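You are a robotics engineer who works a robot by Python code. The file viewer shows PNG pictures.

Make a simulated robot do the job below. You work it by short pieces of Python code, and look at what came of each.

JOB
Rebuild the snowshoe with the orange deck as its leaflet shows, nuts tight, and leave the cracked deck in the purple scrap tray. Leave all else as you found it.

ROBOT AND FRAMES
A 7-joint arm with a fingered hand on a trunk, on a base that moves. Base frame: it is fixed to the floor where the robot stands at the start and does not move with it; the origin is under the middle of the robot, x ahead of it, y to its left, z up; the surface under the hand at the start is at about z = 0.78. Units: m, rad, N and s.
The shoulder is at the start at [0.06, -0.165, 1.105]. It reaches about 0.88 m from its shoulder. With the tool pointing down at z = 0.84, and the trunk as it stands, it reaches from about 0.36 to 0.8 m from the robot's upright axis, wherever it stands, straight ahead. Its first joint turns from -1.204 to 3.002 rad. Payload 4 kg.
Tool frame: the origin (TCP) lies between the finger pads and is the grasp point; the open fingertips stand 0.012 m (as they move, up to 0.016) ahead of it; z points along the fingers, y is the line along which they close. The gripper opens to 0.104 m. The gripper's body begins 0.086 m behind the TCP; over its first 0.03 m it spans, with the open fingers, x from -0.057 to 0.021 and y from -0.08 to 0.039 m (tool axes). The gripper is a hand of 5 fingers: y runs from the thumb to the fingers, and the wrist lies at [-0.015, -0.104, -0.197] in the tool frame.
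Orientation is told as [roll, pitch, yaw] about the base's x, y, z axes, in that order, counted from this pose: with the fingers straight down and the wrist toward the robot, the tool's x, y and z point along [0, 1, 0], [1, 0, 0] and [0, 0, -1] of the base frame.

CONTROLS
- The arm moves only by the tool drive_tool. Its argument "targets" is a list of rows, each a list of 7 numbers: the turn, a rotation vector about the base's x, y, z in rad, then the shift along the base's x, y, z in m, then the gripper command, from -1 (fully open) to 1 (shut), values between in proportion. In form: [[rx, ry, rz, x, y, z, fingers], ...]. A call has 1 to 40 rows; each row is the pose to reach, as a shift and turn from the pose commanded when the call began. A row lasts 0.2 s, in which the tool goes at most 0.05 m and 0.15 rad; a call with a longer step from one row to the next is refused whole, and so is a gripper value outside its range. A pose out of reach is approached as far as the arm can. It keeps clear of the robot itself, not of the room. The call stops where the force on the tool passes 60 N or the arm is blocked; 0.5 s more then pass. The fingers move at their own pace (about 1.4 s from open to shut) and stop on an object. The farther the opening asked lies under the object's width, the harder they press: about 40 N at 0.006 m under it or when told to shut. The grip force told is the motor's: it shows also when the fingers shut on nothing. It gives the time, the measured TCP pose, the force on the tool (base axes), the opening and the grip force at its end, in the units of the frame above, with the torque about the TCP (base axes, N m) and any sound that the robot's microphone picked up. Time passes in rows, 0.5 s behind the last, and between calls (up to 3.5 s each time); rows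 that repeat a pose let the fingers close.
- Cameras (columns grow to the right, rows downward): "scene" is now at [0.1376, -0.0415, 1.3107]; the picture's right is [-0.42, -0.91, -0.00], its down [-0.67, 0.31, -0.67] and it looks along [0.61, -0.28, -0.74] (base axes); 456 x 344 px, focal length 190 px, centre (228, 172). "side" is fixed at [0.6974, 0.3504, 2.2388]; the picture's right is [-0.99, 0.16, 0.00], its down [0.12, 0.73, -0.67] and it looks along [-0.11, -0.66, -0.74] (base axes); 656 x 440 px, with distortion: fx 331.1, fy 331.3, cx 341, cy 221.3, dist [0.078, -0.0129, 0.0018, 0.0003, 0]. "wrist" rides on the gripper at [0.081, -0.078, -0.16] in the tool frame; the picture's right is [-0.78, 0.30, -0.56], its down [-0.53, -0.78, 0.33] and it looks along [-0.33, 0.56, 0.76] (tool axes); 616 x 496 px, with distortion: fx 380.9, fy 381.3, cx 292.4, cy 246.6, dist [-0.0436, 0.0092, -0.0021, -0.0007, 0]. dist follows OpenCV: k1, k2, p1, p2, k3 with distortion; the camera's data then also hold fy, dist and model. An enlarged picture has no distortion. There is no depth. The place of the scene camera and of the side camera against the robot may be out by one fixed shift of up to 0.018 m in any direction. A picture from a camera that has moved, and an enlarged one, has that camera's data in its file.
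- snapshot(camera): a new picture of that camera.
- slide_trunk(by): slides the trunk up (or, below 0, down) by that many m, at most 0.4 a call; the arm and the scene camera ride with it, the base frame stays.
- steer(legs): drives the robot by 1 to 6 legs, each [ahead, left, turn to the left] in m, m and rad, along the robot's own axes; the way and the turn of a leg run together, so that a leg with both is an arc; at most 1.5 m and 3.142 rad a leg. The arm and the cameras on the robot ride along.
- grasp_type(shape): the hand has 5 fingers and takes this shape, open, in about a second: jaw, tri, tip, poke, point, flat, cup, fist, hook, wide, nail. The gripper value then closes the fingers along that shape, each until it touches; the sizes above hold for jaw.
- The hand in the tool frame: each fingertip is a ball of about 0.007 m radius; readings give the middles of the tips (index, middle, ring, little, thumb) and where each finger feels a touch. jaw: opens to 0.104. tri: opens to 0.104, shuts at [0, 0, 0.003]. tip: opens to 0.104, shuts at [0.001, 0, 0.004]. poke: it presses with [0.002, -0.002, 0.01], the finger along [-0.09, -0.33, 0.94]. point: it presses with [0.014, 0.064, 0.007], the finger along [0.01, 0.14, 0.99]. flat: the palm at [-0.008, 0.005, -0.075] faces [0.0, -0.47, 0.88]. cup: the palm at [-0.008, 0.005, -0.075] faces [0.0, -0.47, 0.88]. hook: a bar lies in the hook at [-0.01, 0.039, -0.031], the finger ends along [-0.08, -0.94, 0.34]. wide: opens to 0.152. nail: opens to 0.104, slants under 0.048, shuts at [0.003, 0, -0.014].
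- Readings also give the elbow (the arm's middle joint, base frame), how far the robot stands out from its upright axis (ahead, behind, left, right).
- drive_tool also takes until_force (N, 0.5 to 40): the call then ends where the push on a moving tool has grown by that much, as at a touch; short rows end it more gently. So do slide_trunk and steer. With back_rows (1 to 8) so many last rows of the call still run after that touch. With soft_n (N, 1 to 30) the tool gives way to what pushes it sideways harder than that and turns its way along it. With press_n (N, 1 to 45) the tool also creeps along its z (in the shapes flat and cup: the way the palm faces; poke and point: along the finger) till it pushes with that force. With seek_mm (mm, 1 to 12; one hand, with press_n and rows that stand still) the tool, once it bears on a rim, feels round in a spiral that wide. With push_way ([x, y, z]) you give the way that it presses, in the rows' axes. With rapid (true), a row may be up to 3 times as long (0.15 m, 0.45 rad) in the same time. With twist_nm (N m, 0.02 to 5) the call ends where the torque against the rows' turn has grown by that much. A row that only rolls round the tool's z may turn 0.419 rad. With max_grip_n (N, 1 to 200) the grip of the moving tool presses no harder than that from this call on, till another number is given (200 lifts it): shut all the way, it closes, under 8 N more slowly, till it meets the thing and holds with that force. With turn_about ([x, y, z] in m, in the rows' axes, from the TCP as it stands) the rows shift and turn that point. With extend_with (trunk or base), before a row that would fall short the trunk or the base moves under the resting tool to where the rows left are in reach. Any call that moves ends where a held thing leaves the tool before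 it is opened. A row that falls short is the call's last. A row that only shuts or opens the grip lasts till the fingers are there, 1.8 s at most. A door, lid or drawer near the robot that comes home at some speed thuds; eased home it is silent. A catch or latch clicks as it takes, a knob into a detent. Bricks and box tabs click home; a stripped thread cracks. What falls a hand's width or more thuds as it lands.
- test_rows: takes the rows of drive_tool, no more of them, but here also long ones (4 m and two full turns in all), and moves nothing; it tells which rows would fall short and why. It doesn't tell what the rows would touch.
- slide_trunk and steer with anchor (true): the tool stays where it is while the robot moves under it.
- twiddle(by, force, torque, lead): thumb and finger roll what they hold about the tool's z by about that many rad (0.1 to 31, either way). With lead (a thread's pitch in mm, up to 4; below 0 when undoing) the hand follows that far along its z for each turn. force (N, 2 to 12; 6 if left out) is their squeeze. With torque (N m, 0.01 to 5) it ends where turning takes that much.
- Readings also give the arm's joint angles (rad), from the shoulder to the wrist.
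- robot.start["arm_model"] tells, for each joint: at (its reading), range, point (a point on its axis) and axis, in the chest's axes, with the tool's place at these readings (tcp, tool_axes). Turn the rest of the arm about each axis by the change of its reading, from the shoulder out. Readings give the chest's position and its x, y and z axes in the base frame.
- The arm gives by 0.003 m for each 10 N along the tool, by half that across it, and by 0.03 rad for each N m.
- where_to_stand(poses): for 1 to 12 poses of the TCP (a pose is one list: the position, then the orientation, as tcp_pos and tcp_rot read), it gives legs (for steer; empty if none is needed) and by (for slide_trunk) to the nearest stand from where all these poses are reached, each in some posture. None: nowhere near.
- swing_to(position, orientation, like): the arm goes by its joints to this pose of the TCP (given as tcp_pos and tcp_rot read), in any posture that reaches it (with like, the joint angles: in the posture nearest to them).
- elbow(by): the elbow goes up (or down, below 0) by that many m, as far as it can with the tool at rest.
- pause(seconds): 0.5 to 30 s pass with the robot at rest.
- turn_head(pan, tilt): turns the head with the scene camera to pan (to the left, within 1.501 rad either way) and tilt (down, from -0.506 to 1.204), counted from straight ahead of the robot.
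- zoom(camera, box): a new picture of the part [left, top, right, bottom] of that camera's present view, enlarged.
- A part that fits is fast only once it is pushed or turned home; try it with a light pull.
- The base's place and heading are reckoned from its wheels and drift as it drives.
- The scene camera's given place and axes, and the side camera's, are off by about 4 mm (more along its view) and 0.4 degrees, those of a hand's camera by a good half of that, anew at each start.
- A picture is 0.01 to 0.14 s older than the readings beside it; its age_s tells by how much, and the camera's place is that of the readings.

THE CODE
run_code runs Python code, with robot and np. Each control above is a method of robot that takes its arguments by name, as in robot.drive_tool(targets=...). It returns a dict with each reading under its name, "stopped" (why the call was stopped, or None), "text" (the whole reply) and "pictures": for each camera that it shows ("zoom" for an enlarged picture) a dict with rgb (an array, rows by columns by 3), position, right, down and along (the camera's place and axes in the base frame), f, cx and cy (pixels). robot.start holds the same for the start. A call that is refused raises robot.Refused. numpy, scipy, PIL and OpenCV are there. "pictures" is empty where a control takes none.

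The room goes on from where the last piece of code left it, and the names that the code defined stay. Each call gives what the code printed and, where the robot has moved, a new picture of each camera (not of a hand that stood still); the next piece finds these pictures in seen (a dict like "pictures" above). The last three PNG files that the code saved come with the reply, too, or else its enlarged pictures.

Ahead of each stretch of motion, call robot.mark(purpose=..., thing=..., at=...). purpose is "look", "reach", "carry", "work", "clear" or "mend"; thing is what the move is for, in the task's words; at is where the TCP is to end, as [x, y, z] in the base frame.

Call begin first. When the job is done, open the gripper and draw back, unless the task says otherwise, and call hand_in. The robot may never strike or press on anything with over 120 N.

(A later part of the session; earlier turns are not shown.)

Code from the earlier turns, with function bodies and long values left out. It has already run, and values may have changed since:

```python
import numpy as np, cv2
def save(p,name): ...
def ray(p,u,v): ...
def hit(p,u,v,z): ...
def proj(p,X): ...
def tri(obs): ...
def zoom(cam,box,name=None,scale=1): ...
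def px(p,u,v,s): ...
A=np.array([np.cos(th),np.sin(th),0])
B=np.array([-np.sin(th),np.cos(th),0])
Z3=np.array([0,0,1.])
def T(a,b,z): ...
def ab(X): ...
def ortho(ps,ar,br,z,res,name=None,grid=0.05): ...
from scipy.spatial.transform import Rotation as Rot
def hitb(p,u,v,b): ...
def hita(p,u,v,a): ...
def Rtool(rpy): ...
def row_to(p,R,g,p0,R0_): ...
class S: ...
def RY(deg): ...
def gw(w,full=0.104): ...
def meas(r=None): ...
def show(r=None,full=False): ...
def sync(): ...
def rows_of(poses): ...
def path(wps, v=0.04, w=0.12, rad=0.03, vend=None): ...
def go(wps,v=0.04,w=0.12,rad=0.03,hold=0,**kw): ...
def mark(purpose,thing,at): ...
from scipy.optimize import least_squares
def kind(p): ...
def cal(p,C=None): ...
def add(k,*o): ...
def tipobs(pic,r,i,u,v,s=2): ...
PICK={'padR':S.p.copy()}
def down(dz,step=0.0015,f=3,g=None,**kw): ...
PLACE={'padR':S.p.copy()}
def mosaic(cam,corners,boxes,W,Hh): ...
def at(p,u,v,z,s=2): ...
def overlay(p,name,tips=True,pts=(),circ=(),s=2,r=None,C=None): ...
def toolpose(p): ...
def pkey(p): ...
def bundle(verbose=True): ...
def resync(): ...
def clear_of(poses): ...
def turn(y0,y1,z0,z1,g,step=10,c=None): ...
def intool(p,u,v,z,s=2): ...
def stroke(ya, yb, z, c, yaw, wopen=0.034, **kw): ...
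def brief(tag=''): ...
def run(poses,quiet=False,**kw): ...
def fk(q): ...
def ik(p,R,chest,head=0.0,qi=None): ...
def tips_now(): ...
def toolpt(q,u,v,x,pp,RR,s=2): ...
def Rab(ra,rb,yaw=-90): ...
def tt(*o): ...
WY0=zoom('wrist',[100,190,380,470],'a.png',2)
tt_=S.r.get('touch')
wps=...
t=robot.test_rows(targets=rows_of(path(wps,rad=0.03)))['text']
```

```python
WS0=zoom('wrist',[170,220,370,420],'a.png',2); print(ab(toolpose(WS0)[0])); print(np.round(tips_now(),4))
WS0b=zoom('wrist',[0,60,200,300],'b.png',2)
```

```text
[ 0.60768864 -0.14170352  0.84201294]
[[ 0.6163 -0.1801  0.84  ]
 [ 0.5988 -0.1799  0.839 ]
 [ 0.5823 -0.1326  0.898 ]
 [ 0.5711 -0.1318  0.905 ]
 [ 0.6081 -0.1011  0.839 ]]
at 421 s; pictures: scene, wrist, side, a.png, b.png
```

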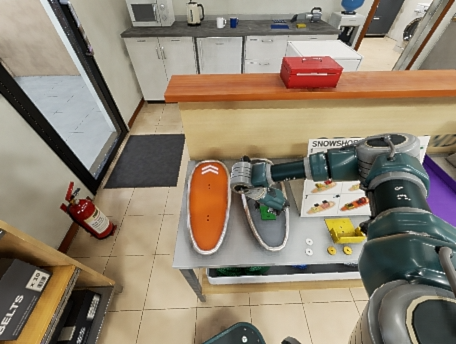

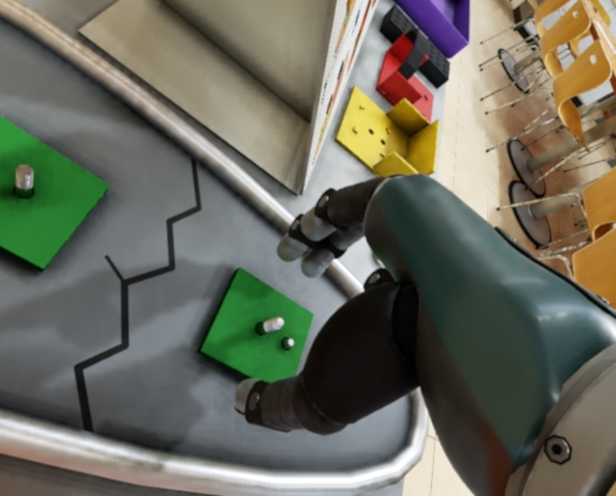

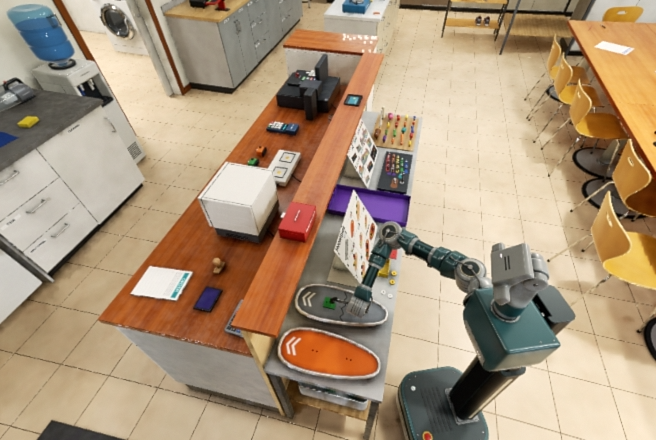

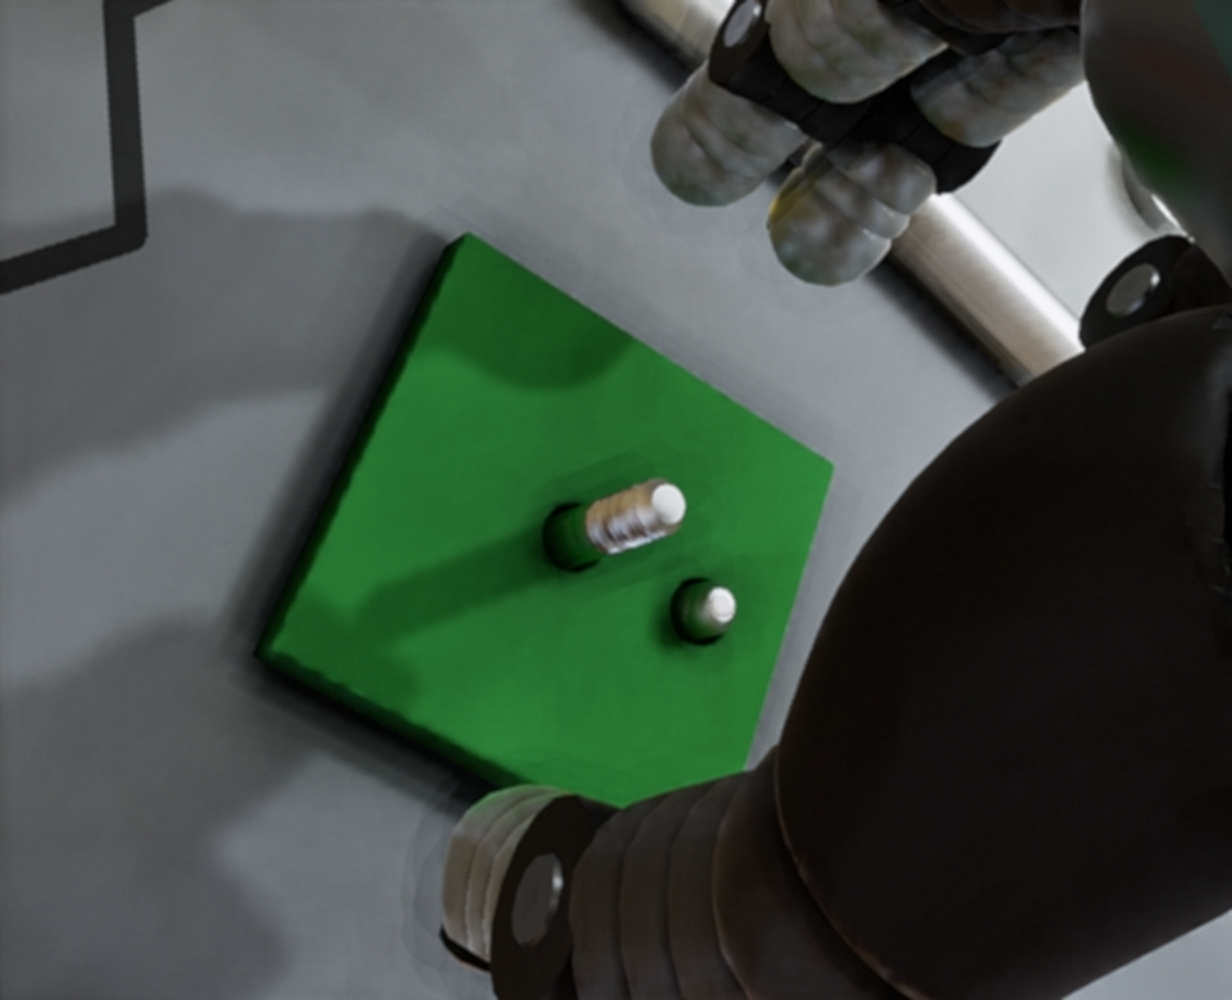

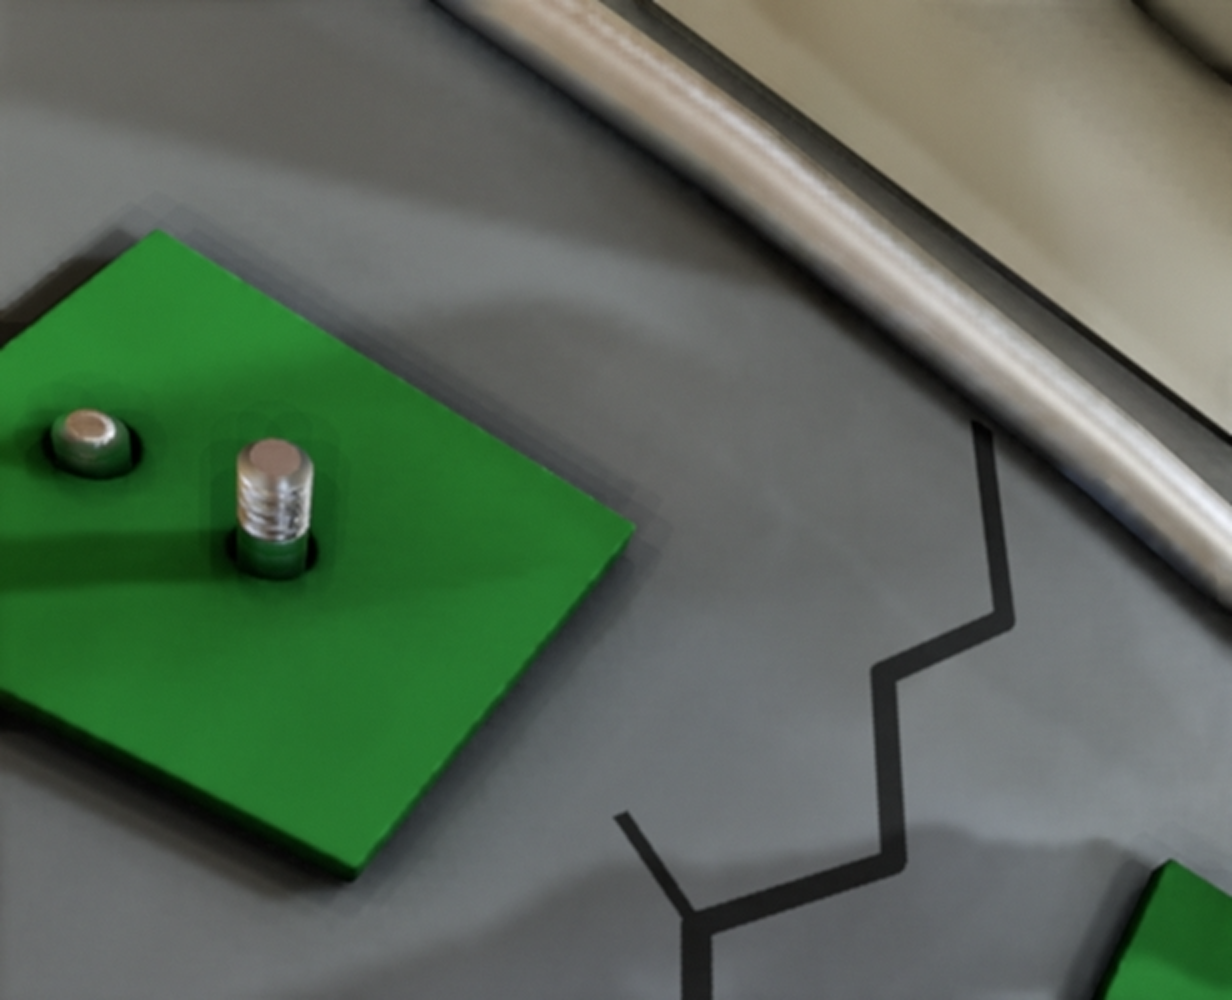

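```python
for z in (0.8185,0.8197):
    print(z,'FR',at(WS0,470,233,z),'NR',at(WS0,834,466,z),'FL',at(WS0,270,651,z),'hole',at(WS0,573,537,z),'pinhole',at(WS0,701,611,z))
print('stud',at(WS0,668,502,0.8385))
def zat(p,u,v,X,s=2):
    p,u,v=px(p,u,v,s);o,d=ray(cal(p),u,v);t=((X-o)[:2]@d[:2])/(d[:2]@d[:2]);return (o+d*t)[2]
X=T(*at(WS0,470,233,0.819)); print('thickness',0.819-zat(WS0,447,246,X))
X=T(*at(WS0,701,611,0.819)); print('pin top',zat(WS0,719,605,X)); X=T(*at(WS0,573,537,0.819)); print('stud top',zat(WS0,668,502,X))
print('deck',at(WS0b,620,816,0.8136),at(WS0b,881,672,0.8136))
```

```text
0.8185 FR [ 0.63221632 -0.16665896  0.8185    ] NR [ 0.57684625 -0.16593806  0.8185    ] FL [ 0.6334205  -0.11451731  0.8185    ] hole [ 0.60690549 -0.14067281  0.8185    ] pinhole [ 0.5886113  -0.14056488  0.8185    ]
0.8197 FR [ 0.63258517 -0.16596736  0.8197    ] NR [ 0.57757882 -0.16525119  0.8197    ] FL [ 0.63378144 -0.11416822  0.8197    ] hole [ 0.60744061 -0.14015191  0.8197    ] pinhole [ 0.58926658 -0.14004468  0.8197    ]
stud [ 0.60709439 -0.14050294  0.8385    ]
thickness 0.0055610792347895455
pin top 0.8227262414207865
stud top 0.8385821892247722
deck [ 0.69419191 -0.13534523  0.8136    ] [ 0.67822171 -0.1702785   0.8136    ]
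at 421 s; pictures: none, as the robot has not moved
```

```python
S.p=S.p+T(0.0008,-0.001,-0.003)
go([(T(0.6055,-0.1412,0.827),None,None)],v=0.008,until_force=3)
pxy=S.p.copy(); Rk=S.R.copy()
run([(S.p,S.R,S.g)]*6,press_n=4)
run([(S.p,S.R,1.0)]*4,press_n=4,max_grip_n=10)
print(S.r['fingertips'])
WS1=zoom('wrist',[170,220,370,420],'a.png',1.5)
S.p=np.r_[pxy[:2],S.p[2]-0.001]; S.R=Rk; PICK['spY']=S.p.copy()
mark('carry','rear green spacer',T(0.556,-0.288,0.792))
run([(S.p+[0,0,dz],S.R,1.0) for dz in (0.0,0.001,0.0025,0.004,0.006,0.008,0.010,0.012)])
WS2=zoom('wrist',[170,220,370,420],'b.png',1.5)
```

```text
t 422.3 stop None | abz [ 0.6038 -0.1409  0.8288] rot(a,b,z) [-1.03  0.06 -0.17] cmd [ 0.6055 -0.1412  0.827 ] | F [-0.2 -0.7  0. ] M [0.01 0.05 0.05] w 0.0653 grip 0.0
    joints allow a turn about the tool's z of: [3.491, -1.396]
t 424.0 stop None | abz [ 0.6052 -0.1405  0.824 ] rot(a,b,z) [-0.69  0.   -0.12] cmd [ 0.6052 -0.1405  0.824 ] | F [-0.   0.5  2. ] M [ 0.08 -0.01 -0.01] w 0.0622 grip 0.0
    mean force: [-0.31, -0.23, 1.74]
    touch: [-, [-0.0133, 0.0392, 0.0123], -, -, [0.003, -0.0452, 0.0109]]
    joints allow a turn about the tool's z of: [3.491, -1.396]
t 425.9 stop None | abz [ 0.6057 -0.1411  0.824 ] rot(a,b,z) [-0.69  0.   -0.12] cmd [ 0.6057 -0.1411  0.824 ] | F [0.6 0.4 3.7] M [ 0.11 -0.02  0.  ] w 0.0476 grip 5.3
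    mean force: [0.51, 0.6, 4.0]
    touch: [[0.009, 0.0243, 0.0068], [-0.0082, 0.0249, 0.0079], -, -, [0.0019, -0.0318, 0.0091]]
    joints allow a turn about the tool's z of: [3.491, -1.396]
[[0.0091, 0.03, 0.0042], [-0.0085, 0.0304, 0.0047], [-0.0249, -0.0071, -0.0584], [-0.0356, -0.0082, -0.0639], [-0.0003, -0.032, 0.0032]]
t 427.9 stop None | abz [ 0.6051 -0.1405  0.834 ] rot(a,b,z) [-0.92  0.12 -0.17] cmd [ 0.6055 -0.1412  0.835 ] | F [-0.7  0.4  0. ] M [-0.02  0.   -0.01] w 0.0385 grip 10.4
    touch: [[0.0137, 0.0243, 0.0114], [-0.0078, 0.0249, 0.0106], -, -, [-0.0054, -0.027, 0.0109]]
    joints allow a turn about the tool's z of: [3.491, -2.269]
at 428 s; pictures: scene, wrist, side, a.png, b.png
```

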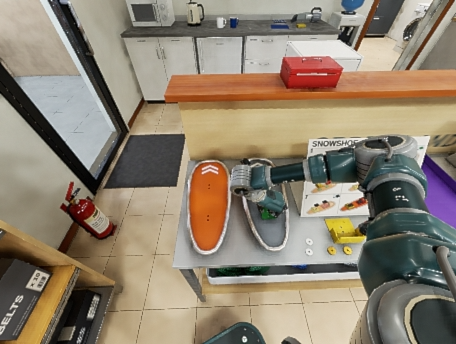

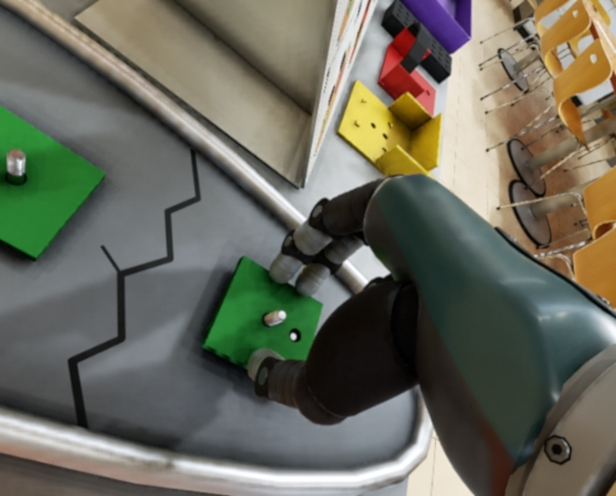

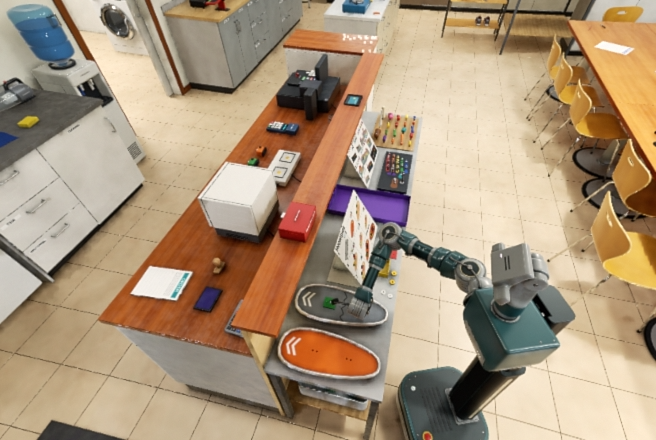

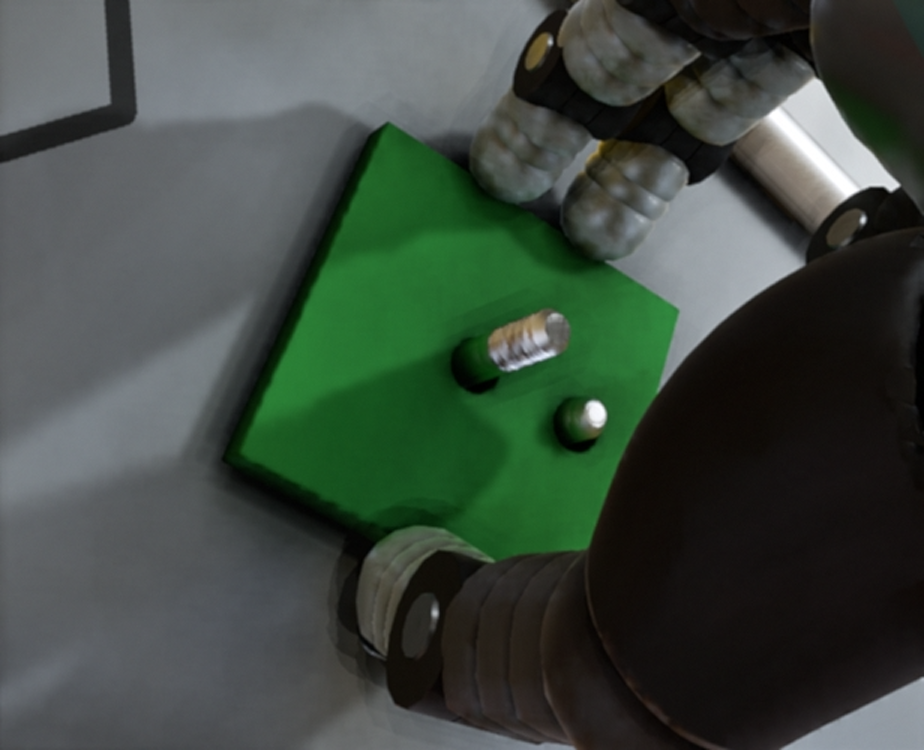

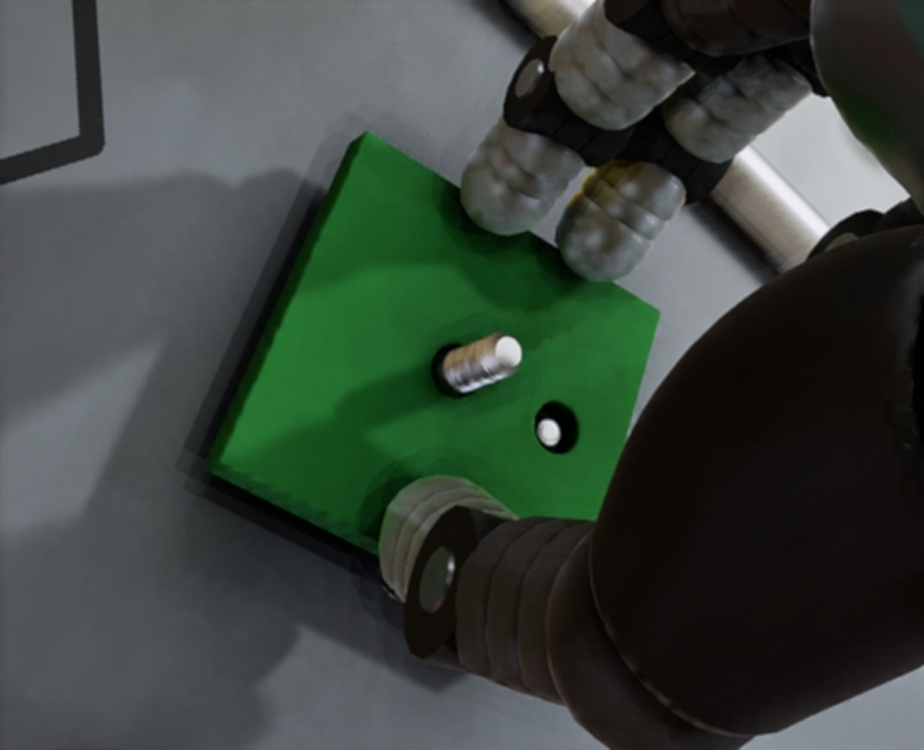

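```python
WS3=zoom('wrist',[170,220,370,420],'a.png',1.5); print(np.round(tips_now(),4),ab(toolpose(WS3)[0]))
X=T(*at(WS1,389,122,0.8193,1.5)); print('corner z now',zat(WS3,369,131,X,1.5))
Q=zoom('scene',[245,190,295,230],'b.png',2.5)
```

```text
[[ 0.614  -0.167   0.832 ]
 [ 0.596  -0.168   0.831 ]
 [ 0.5797 -0.1369  0.899 ]
 [ 0.5678 -0.1343  0.904 ]
 [ 0.6049 -0.1166  0.832 ]] [ 0.60338703 -0.14120799  0.83401101]
corner z now 0.8276242366934791
at 428 s; pictures: scene, wrist, side, a.png, b.png
```

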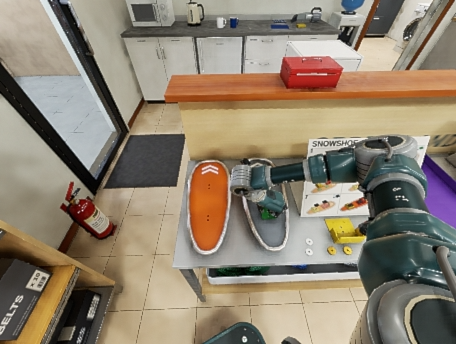

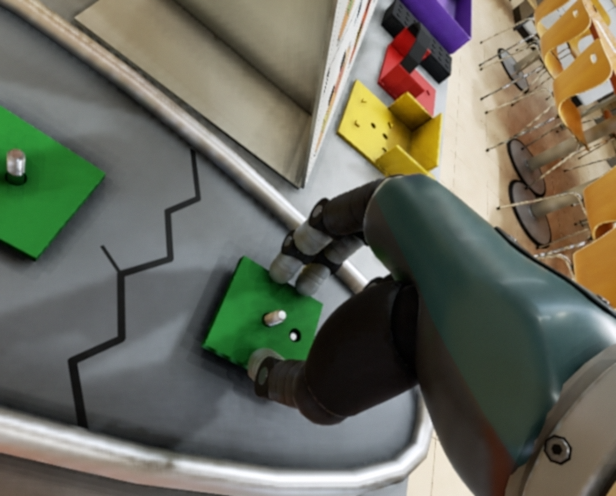

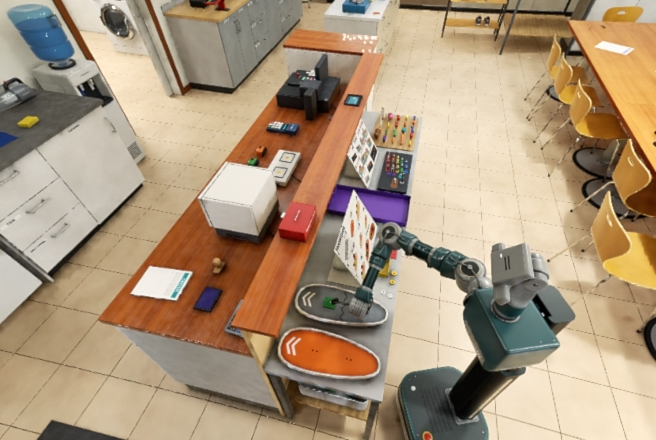

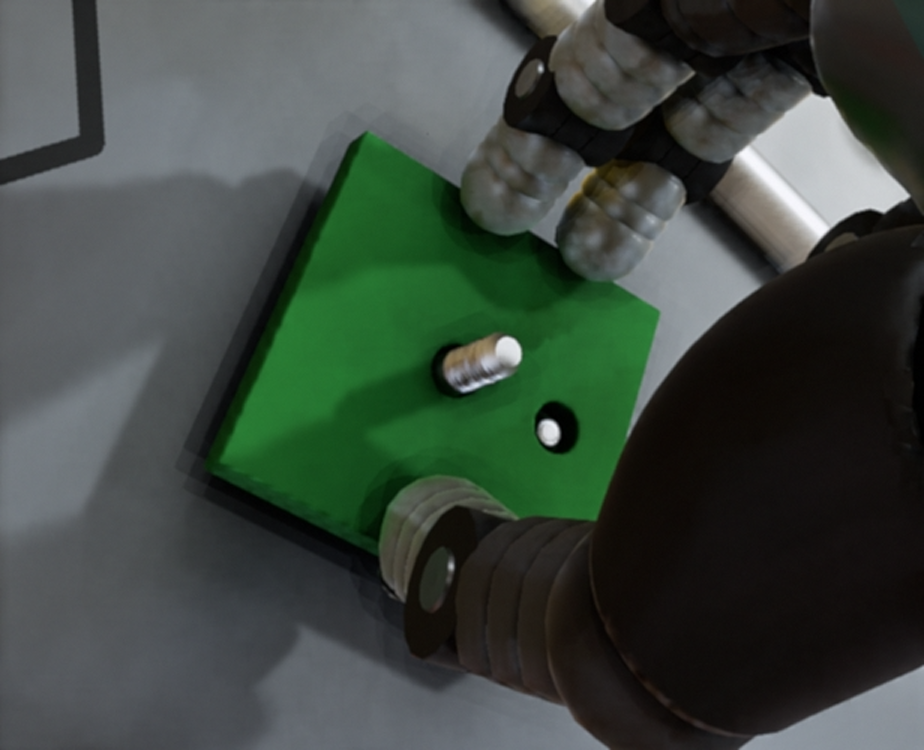

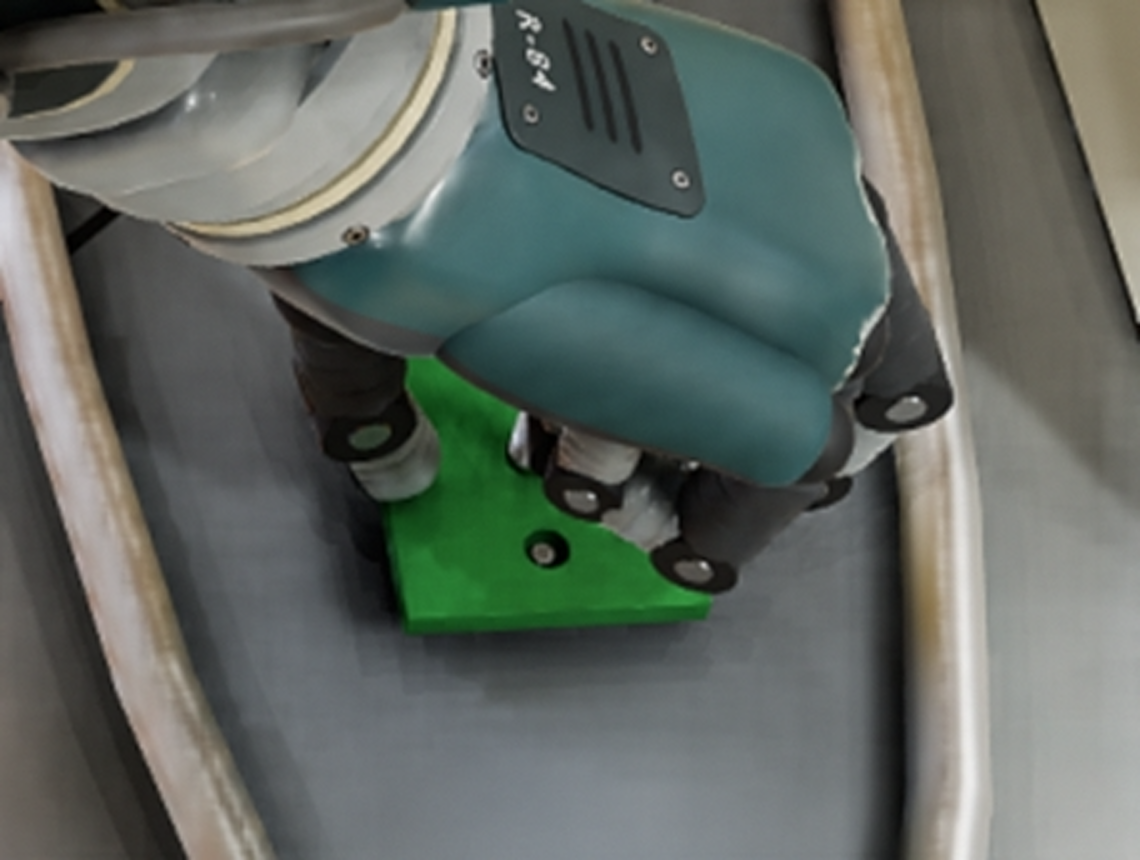

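```python
run([(S.p+[0,0,dz],S.R,1.0) for dz in (0.002,0.004,0.006,0.008,0.010,0.012,0.014,0.016,0.018,0.021,0.024)])
WS3=zoom('wrist',[170,220,370,420],'a.png',1.5)
Q=zoom('scene',[245,190,295,230],'b.png',2.5)
```

```text
t 429.8 stop stopped in row 8: the held thing left the tool; the commanded pose is now the measured one | abz [ 0.6062 -0.1419  0.8462] rot(a,b,z) [-0.92  0.12 -0.17] cmd [ 0.6055 -0.1412  0.8462] | F [-0.4 -0.2  0.1] M [-0.03  0.02  0.  ] w 0.0205 grip 0.0
    joints allow a turn about the tool's z of: [3.491, -2.269]
    stopped in row 8: the held thing left the tool; the commanded pose is now the measured one
at 430 s; pictures: scene, wrist, side, a.png, b.png
```

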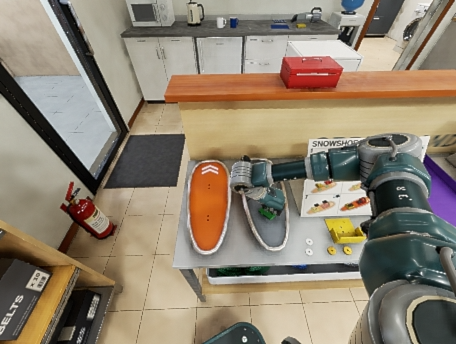

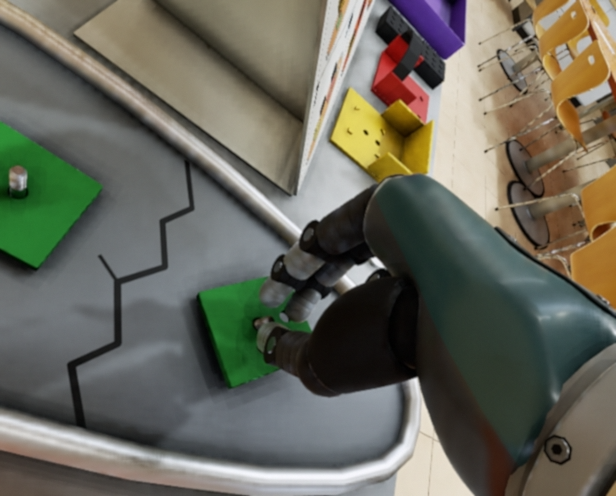

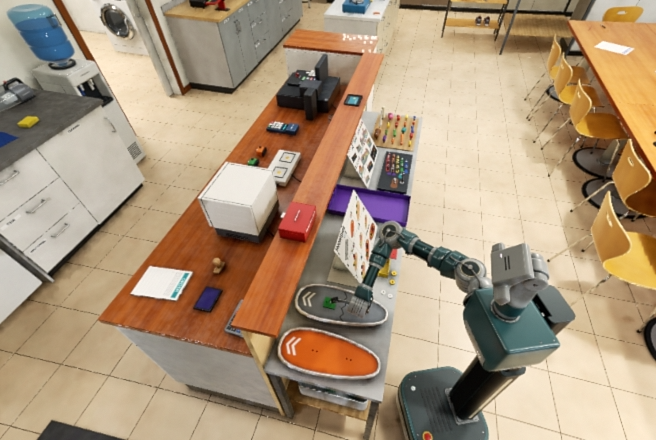

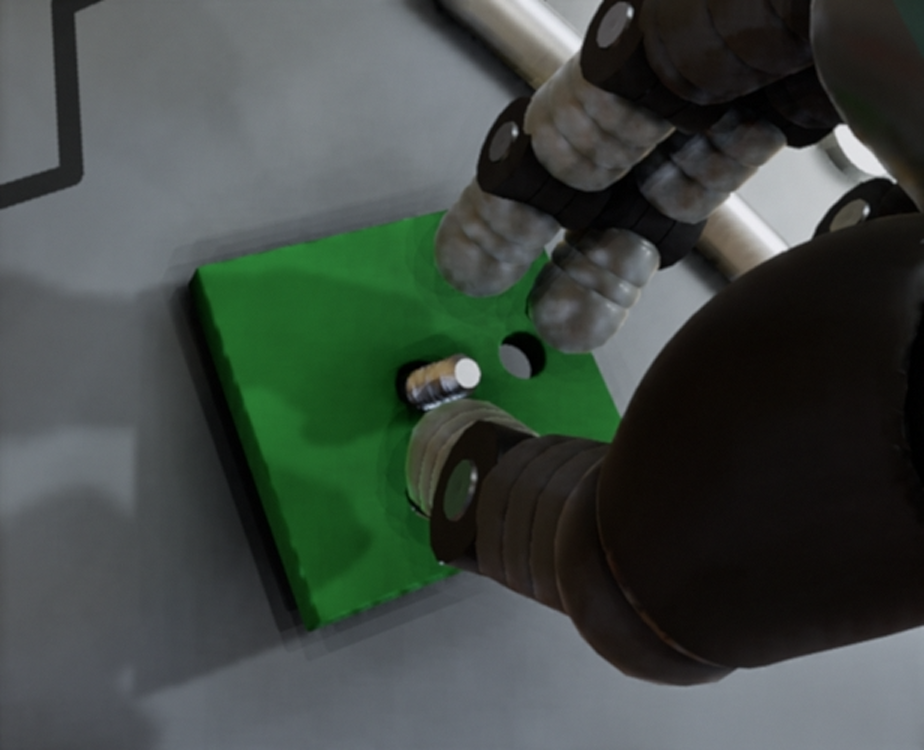

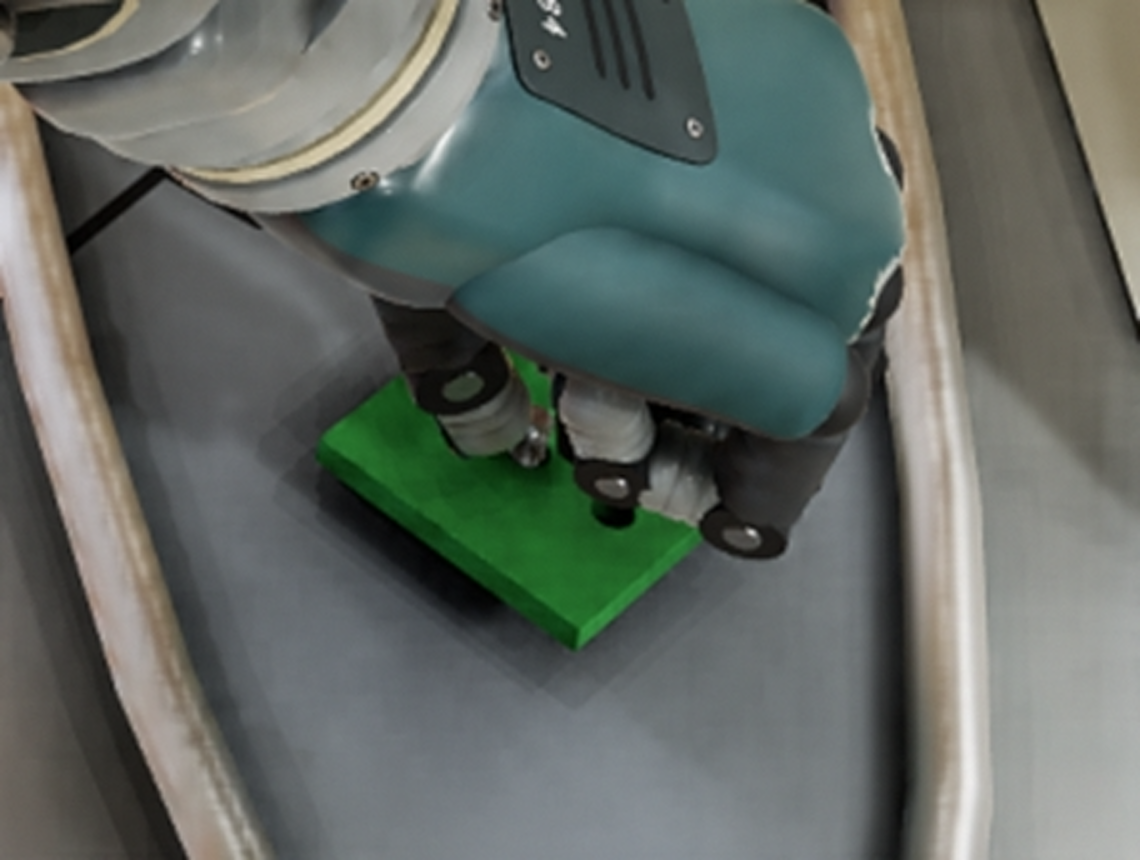

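```python
resync()
X,e=tri([(cal(p),u,v) for p,u,v in (px(WS3,316,626,1.5),px(Q,319,445,2.5))]); print(ab(X),e)
for z in (0.826,):
    c1=at(WS3,197,268,z,1.5);c2=at(WS3,316,626,z,1.5);h=at(WS3,420,386,z,1.5);ph=at(WS3,522,355,z,1.5)
    print(c1,c2,h,ph,np.degrees(np.arctan2(c1[1]-c2[1],c1[0]-c2[0])),np.degrees(np.arctan2(h[1]-ph[1],h[0]-ph[0])))
mark('mend','rear green spacer',T(0.606,-0.142,0.829))
go([(T(0.6062,-0.1420,0.849),Rab(0,0,-45),gw(0.066))],hold=2)
```

```text
[ 0.6095157  -0.10439674  0.82737973] [array([ 0.2, -0.4]), array([-0.2,  0. ])]
[ 0.64423201 -0.13961355  0.826     ] [ 0.6089359  -0.10464586  0.826     ] [ 0.60707882 -0.14088429  0.826     ] [ 0.59285954 -0.15366815  0.826     ] -44.73220230017644 41.95716478102384
t 432.5 stop None | abz [ 0.6058 -0.1415  0.8498] rot(a,b,z) [-0.22  0.23 45.21] cmd [ 0.6062 -0.142   0.849 ] | F [-0.1 -0.3 -0.5] M [-0.02 -0.03  0.  ] w 0.0657 grip 0.1
    mean force: [0.14, 0.02, -0.35]
    joints allow a turn about the tool's z of: [4.363, -1.396]
at 433 s; pictures: scene, wrist, side, 347_zoom.png
```

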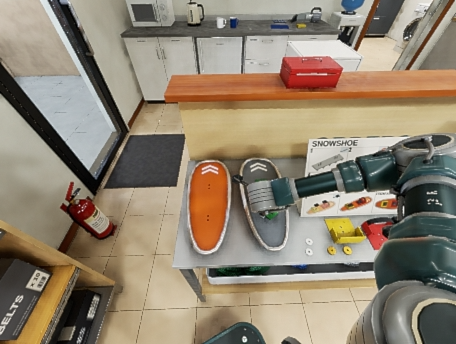

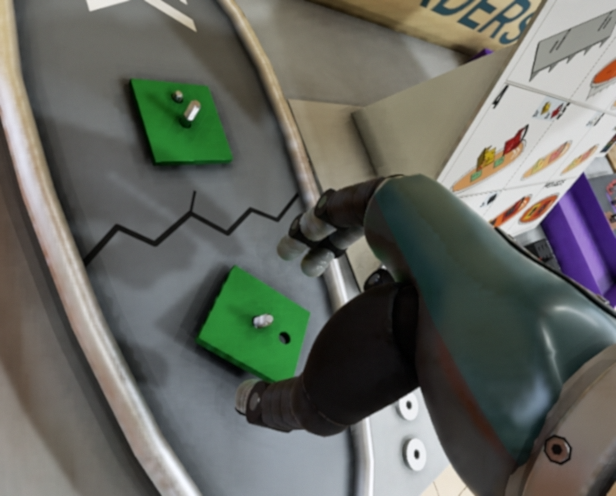

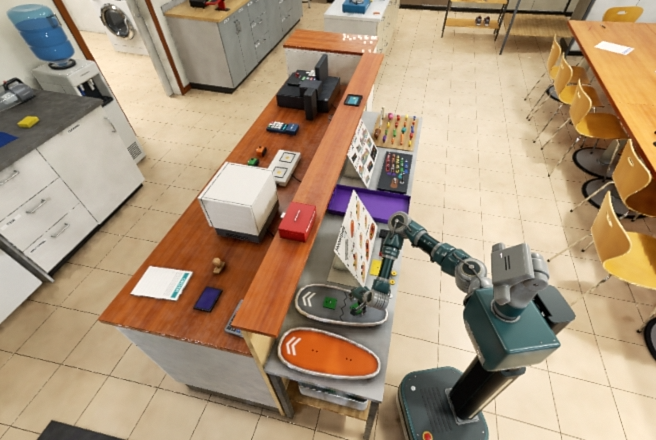

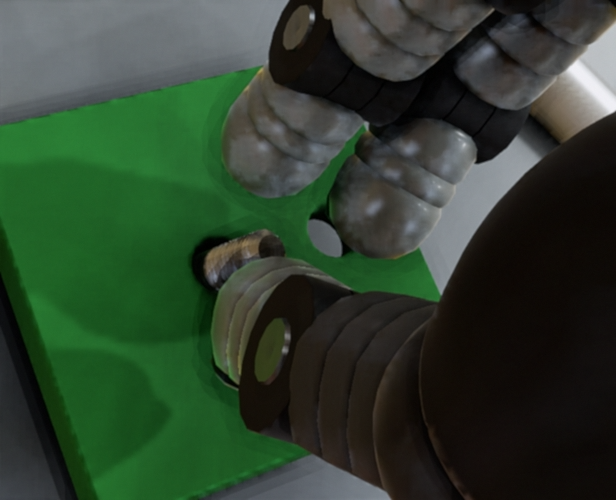

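```python
WS4=zoom('wrist',[170,220,370,420],'a.png',2); print(np.round(tips_now(),4),ab(toolpose(WS4)[0]))
Q4=zoom('scene',[245,190,295,230],'b.png',2.5)
```

```text
[[ 0.6416 -0.163   0.845 ]
 [ 0.6296 -0.1757  0.845 ]
 [ 0.5835 -0.1537  0.904 ]
 [ 0.5758 -0.1613  0.911 ]
 [ 0.5782 -0.1126  0.846 ]] [ 0.60460278 -0.14166006  0.85023554]
at 433 s; pictures: scene, wrist, side, a.png, b.png
```

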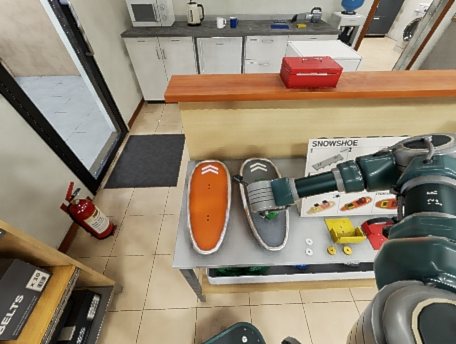

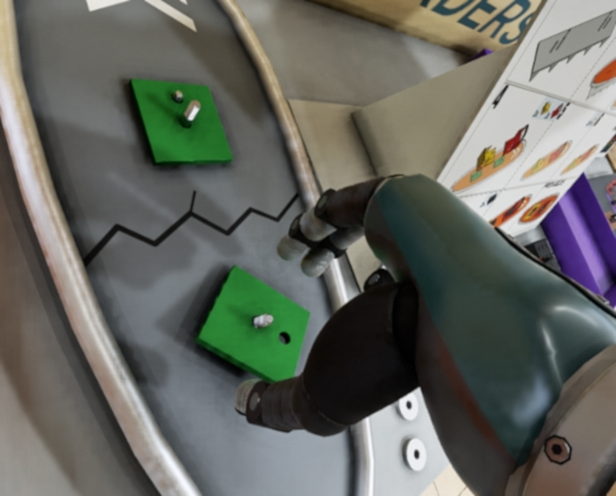

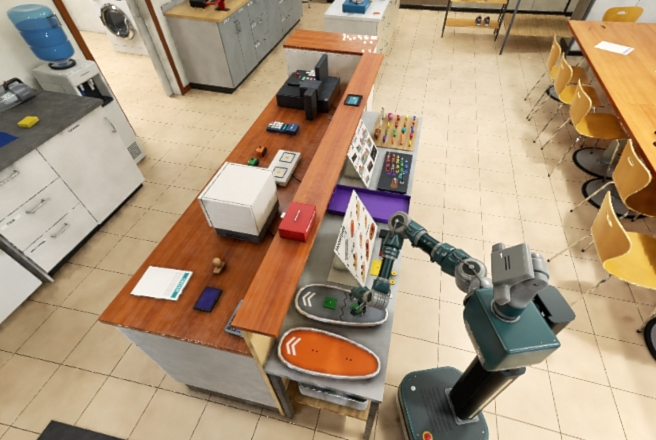

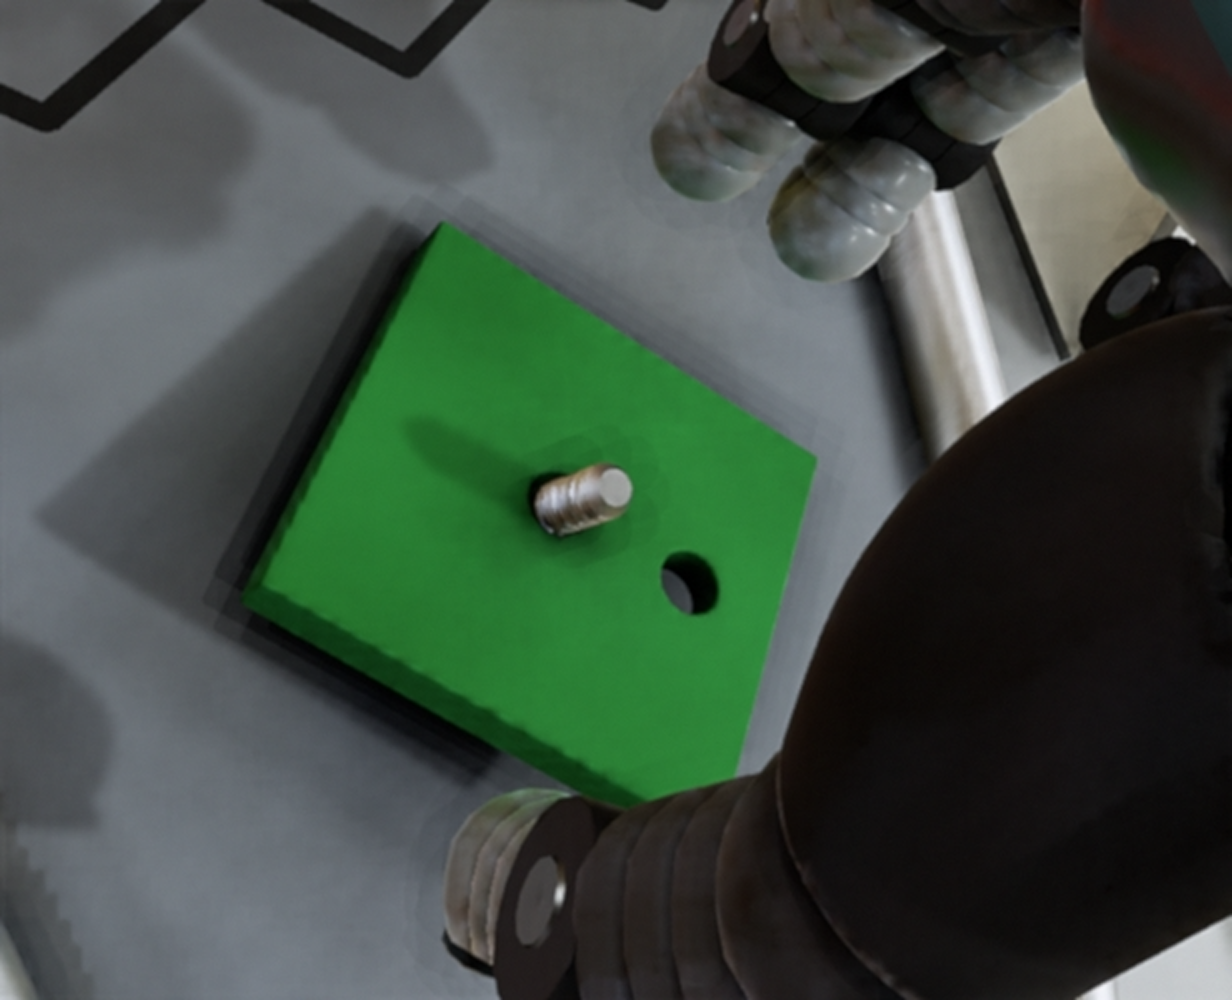

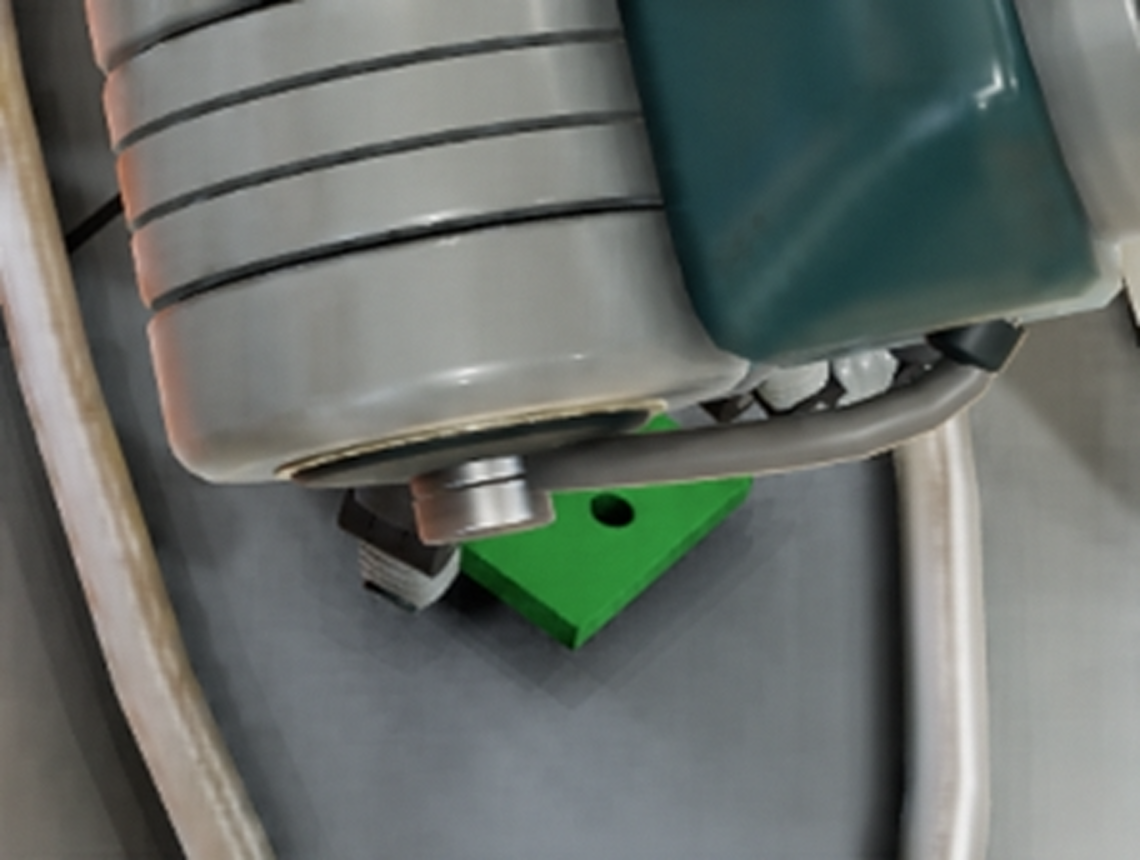

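```python
def fitpose(obs,X0,yaw0=0,prior=None):
    # obs: (pic,u,v,scale,local xyz in a,b,z axes); returns origin (abz), rotvec (deg, abz axes)
    M=np.array([A,B,Z3]).T; cs={id(o[0]):cal(o[0]) for o in obs}
    def res(x):
        Rm=Rot.from_rotvec([x[3],x[4],0]).as_matrix()@Rot.from_rotvec([0,0,x[5]]).as_matrix();o=[]
        for p,u,v,s,l in obs:
            X=M@(x[:3]+Rm@np.array(l));q=cs[id(p)];d=np.linalg.norm(X-q['position'])
            o+=list((proj(q,X)[0]-[(u+.5)/s-.5,(v+.5)/s-.5])/q['f']*d*1000*(1 if kind(p)=='wrist' else 0.4))
        if prior: o+=list(prior(x))
        return np.array(o)
    s=least_squares(res,np.r_[X0,0,0,np.radians(yaw0)])
    print('origin',np.round(s.x[:3],4),'tilt a,b / yaw',np.round(np.degrees(s.x[3:]),2),'rms mm',np.round(np.sqrt(np.mean(s.fun**2)),3))
    return s.x
SP={'FR':(.0257,-.0257,0),'NR':(-.0298,-.0257,0),'FL':(.0257,.0257,0),'NL':(-.0298,.0257,0),'H':(0,0,0),'P':(-.018,0,0)}
fitpose([(WS0,470,233,2,SP['FR']),(WS0,834,466,2,SP['NR']),(WS0,270,651,2,SP['FL']),(WS0,573,537,2,SP['H']),(WS0,701,611,2,SP['P'])],[.607,-.14,.819])
x=fitpose([(WS4,443,222,2,SP['FR']),(WS4,817,460,2,SP['NR']),(WS4,262,586,2,SP['FL']),(WS4,690,583,2,SP['P']),(WS3,197,268,1.5,SP['FR']),(WS3,316,626,1.5,SP['FL']),(WS3,522,355,1.5,SP['P']),(Q4,578,626,2.5,SP['NL']),(Q4,612,510,2.5,SP['P']),(Q,319,445,2.5,SP['FL'])],[.607,-.14,.826],45)
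Rm=Rot.from_rotvec([x[3],x[4],0]).as_matrix()@Rot.from_rotvec([0,0,x[5]]).as_matrix()
for l in ((0,.0257,-.003),(0,-.0257,-.003),(-.002,0,-.003)): print(np.round(x[:3]+Rm@l,4))
```

```text
origin [ 0.6074 -0.1401  0.8194] tilt a,b / yaw [-0.75  0.13 -0.56] rms mm 0.21
origin [ 0.607  -0.1407  0.8262] tilt a,b / yaw [ 3.63 11.88 41.24] rms mm 0.224
[ 0.5899 -0.1214  0.828 ]
[ 0.6228 -0.1597  0.8186]
[ 0.6049 -0.1419  0.8235]
at 433 s; pictures: none, as the robot has not moved
```

```python
u_=T(np.cos(x[5]),np.sin(x[5]),0); v_=T(-np.sin(x[5]),np.cos(x[5]),0)
Rg=Rot.from_rotvec(np.radians(6.5)*u_).as_matrix()@RY(-90+np.degrees(x[5]))
c=T(*(x[:3]+Rm@np.array([-0.011,0,-0.003]))); print(ab(c))
c[2]=0.8262
pg=c-Rg@np.array([0,0,0.0037])
S.p=S.p+T(-0.001,0.0003,0.001)
go([(pg+[0,0,0.012],Rg,None),(pg,Rg,None,0.005)],v=0.01,rad=0.005,until_force=2.5)
run([(S.p,S.R,1.0)]*3,max_grip_n=6)
print(S.r['fingertips'])
WS5=zoom('wrist',[170,220,370,420],'a.png',2)
```

```text
[ 0.59825106 -0.14783735  0.82454619]
t 434.0 stop None | abz [ 0.6    -0.147   0.8295] rot(a,b,z) [ 6.03  2.27 41.15] cmd [ 0.5985 -0.1482  0.8299] | F [-0.2 -0.6  0.2] M [-0.01 -0.   -0.02] w 0.0662 grip 0.1
    joints allow a turn about the tool's z of: [4.363, -1.396]
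t 435.9 stop None | abz [ 0.6001 -0.1473  0.8295] rot(a,b,z) [ 6.07  2.16 41.15] cmd [ 0.5985 -0.1482  0.8299] | F [ 0.5 -1.4  0.7] M [-0.02  0.02  0.  ] w 0.0483 grip 6.4
    mean force: [0.21, -0.75, 0.02]
    touch: [[0.0094, 0.027, 0.0053], [-0.0081, 0.0255, 0.0038], -, -, [0.0002, -0.0258, 0.0033]]
    joints allow a turn about the tool's z of: [4.363, -1.396]
[[0.0082, 0.0314, 0.0038], [-0.0091, 0.0313, 0.0039], [-0.0247, -0.0062, -0.0629], [-0.0358, -0.0076, -0.0673], [-0.0004, -0.0319, 0.0026]]
at 436 s; pictures: scene, wrist, side, a.png
```

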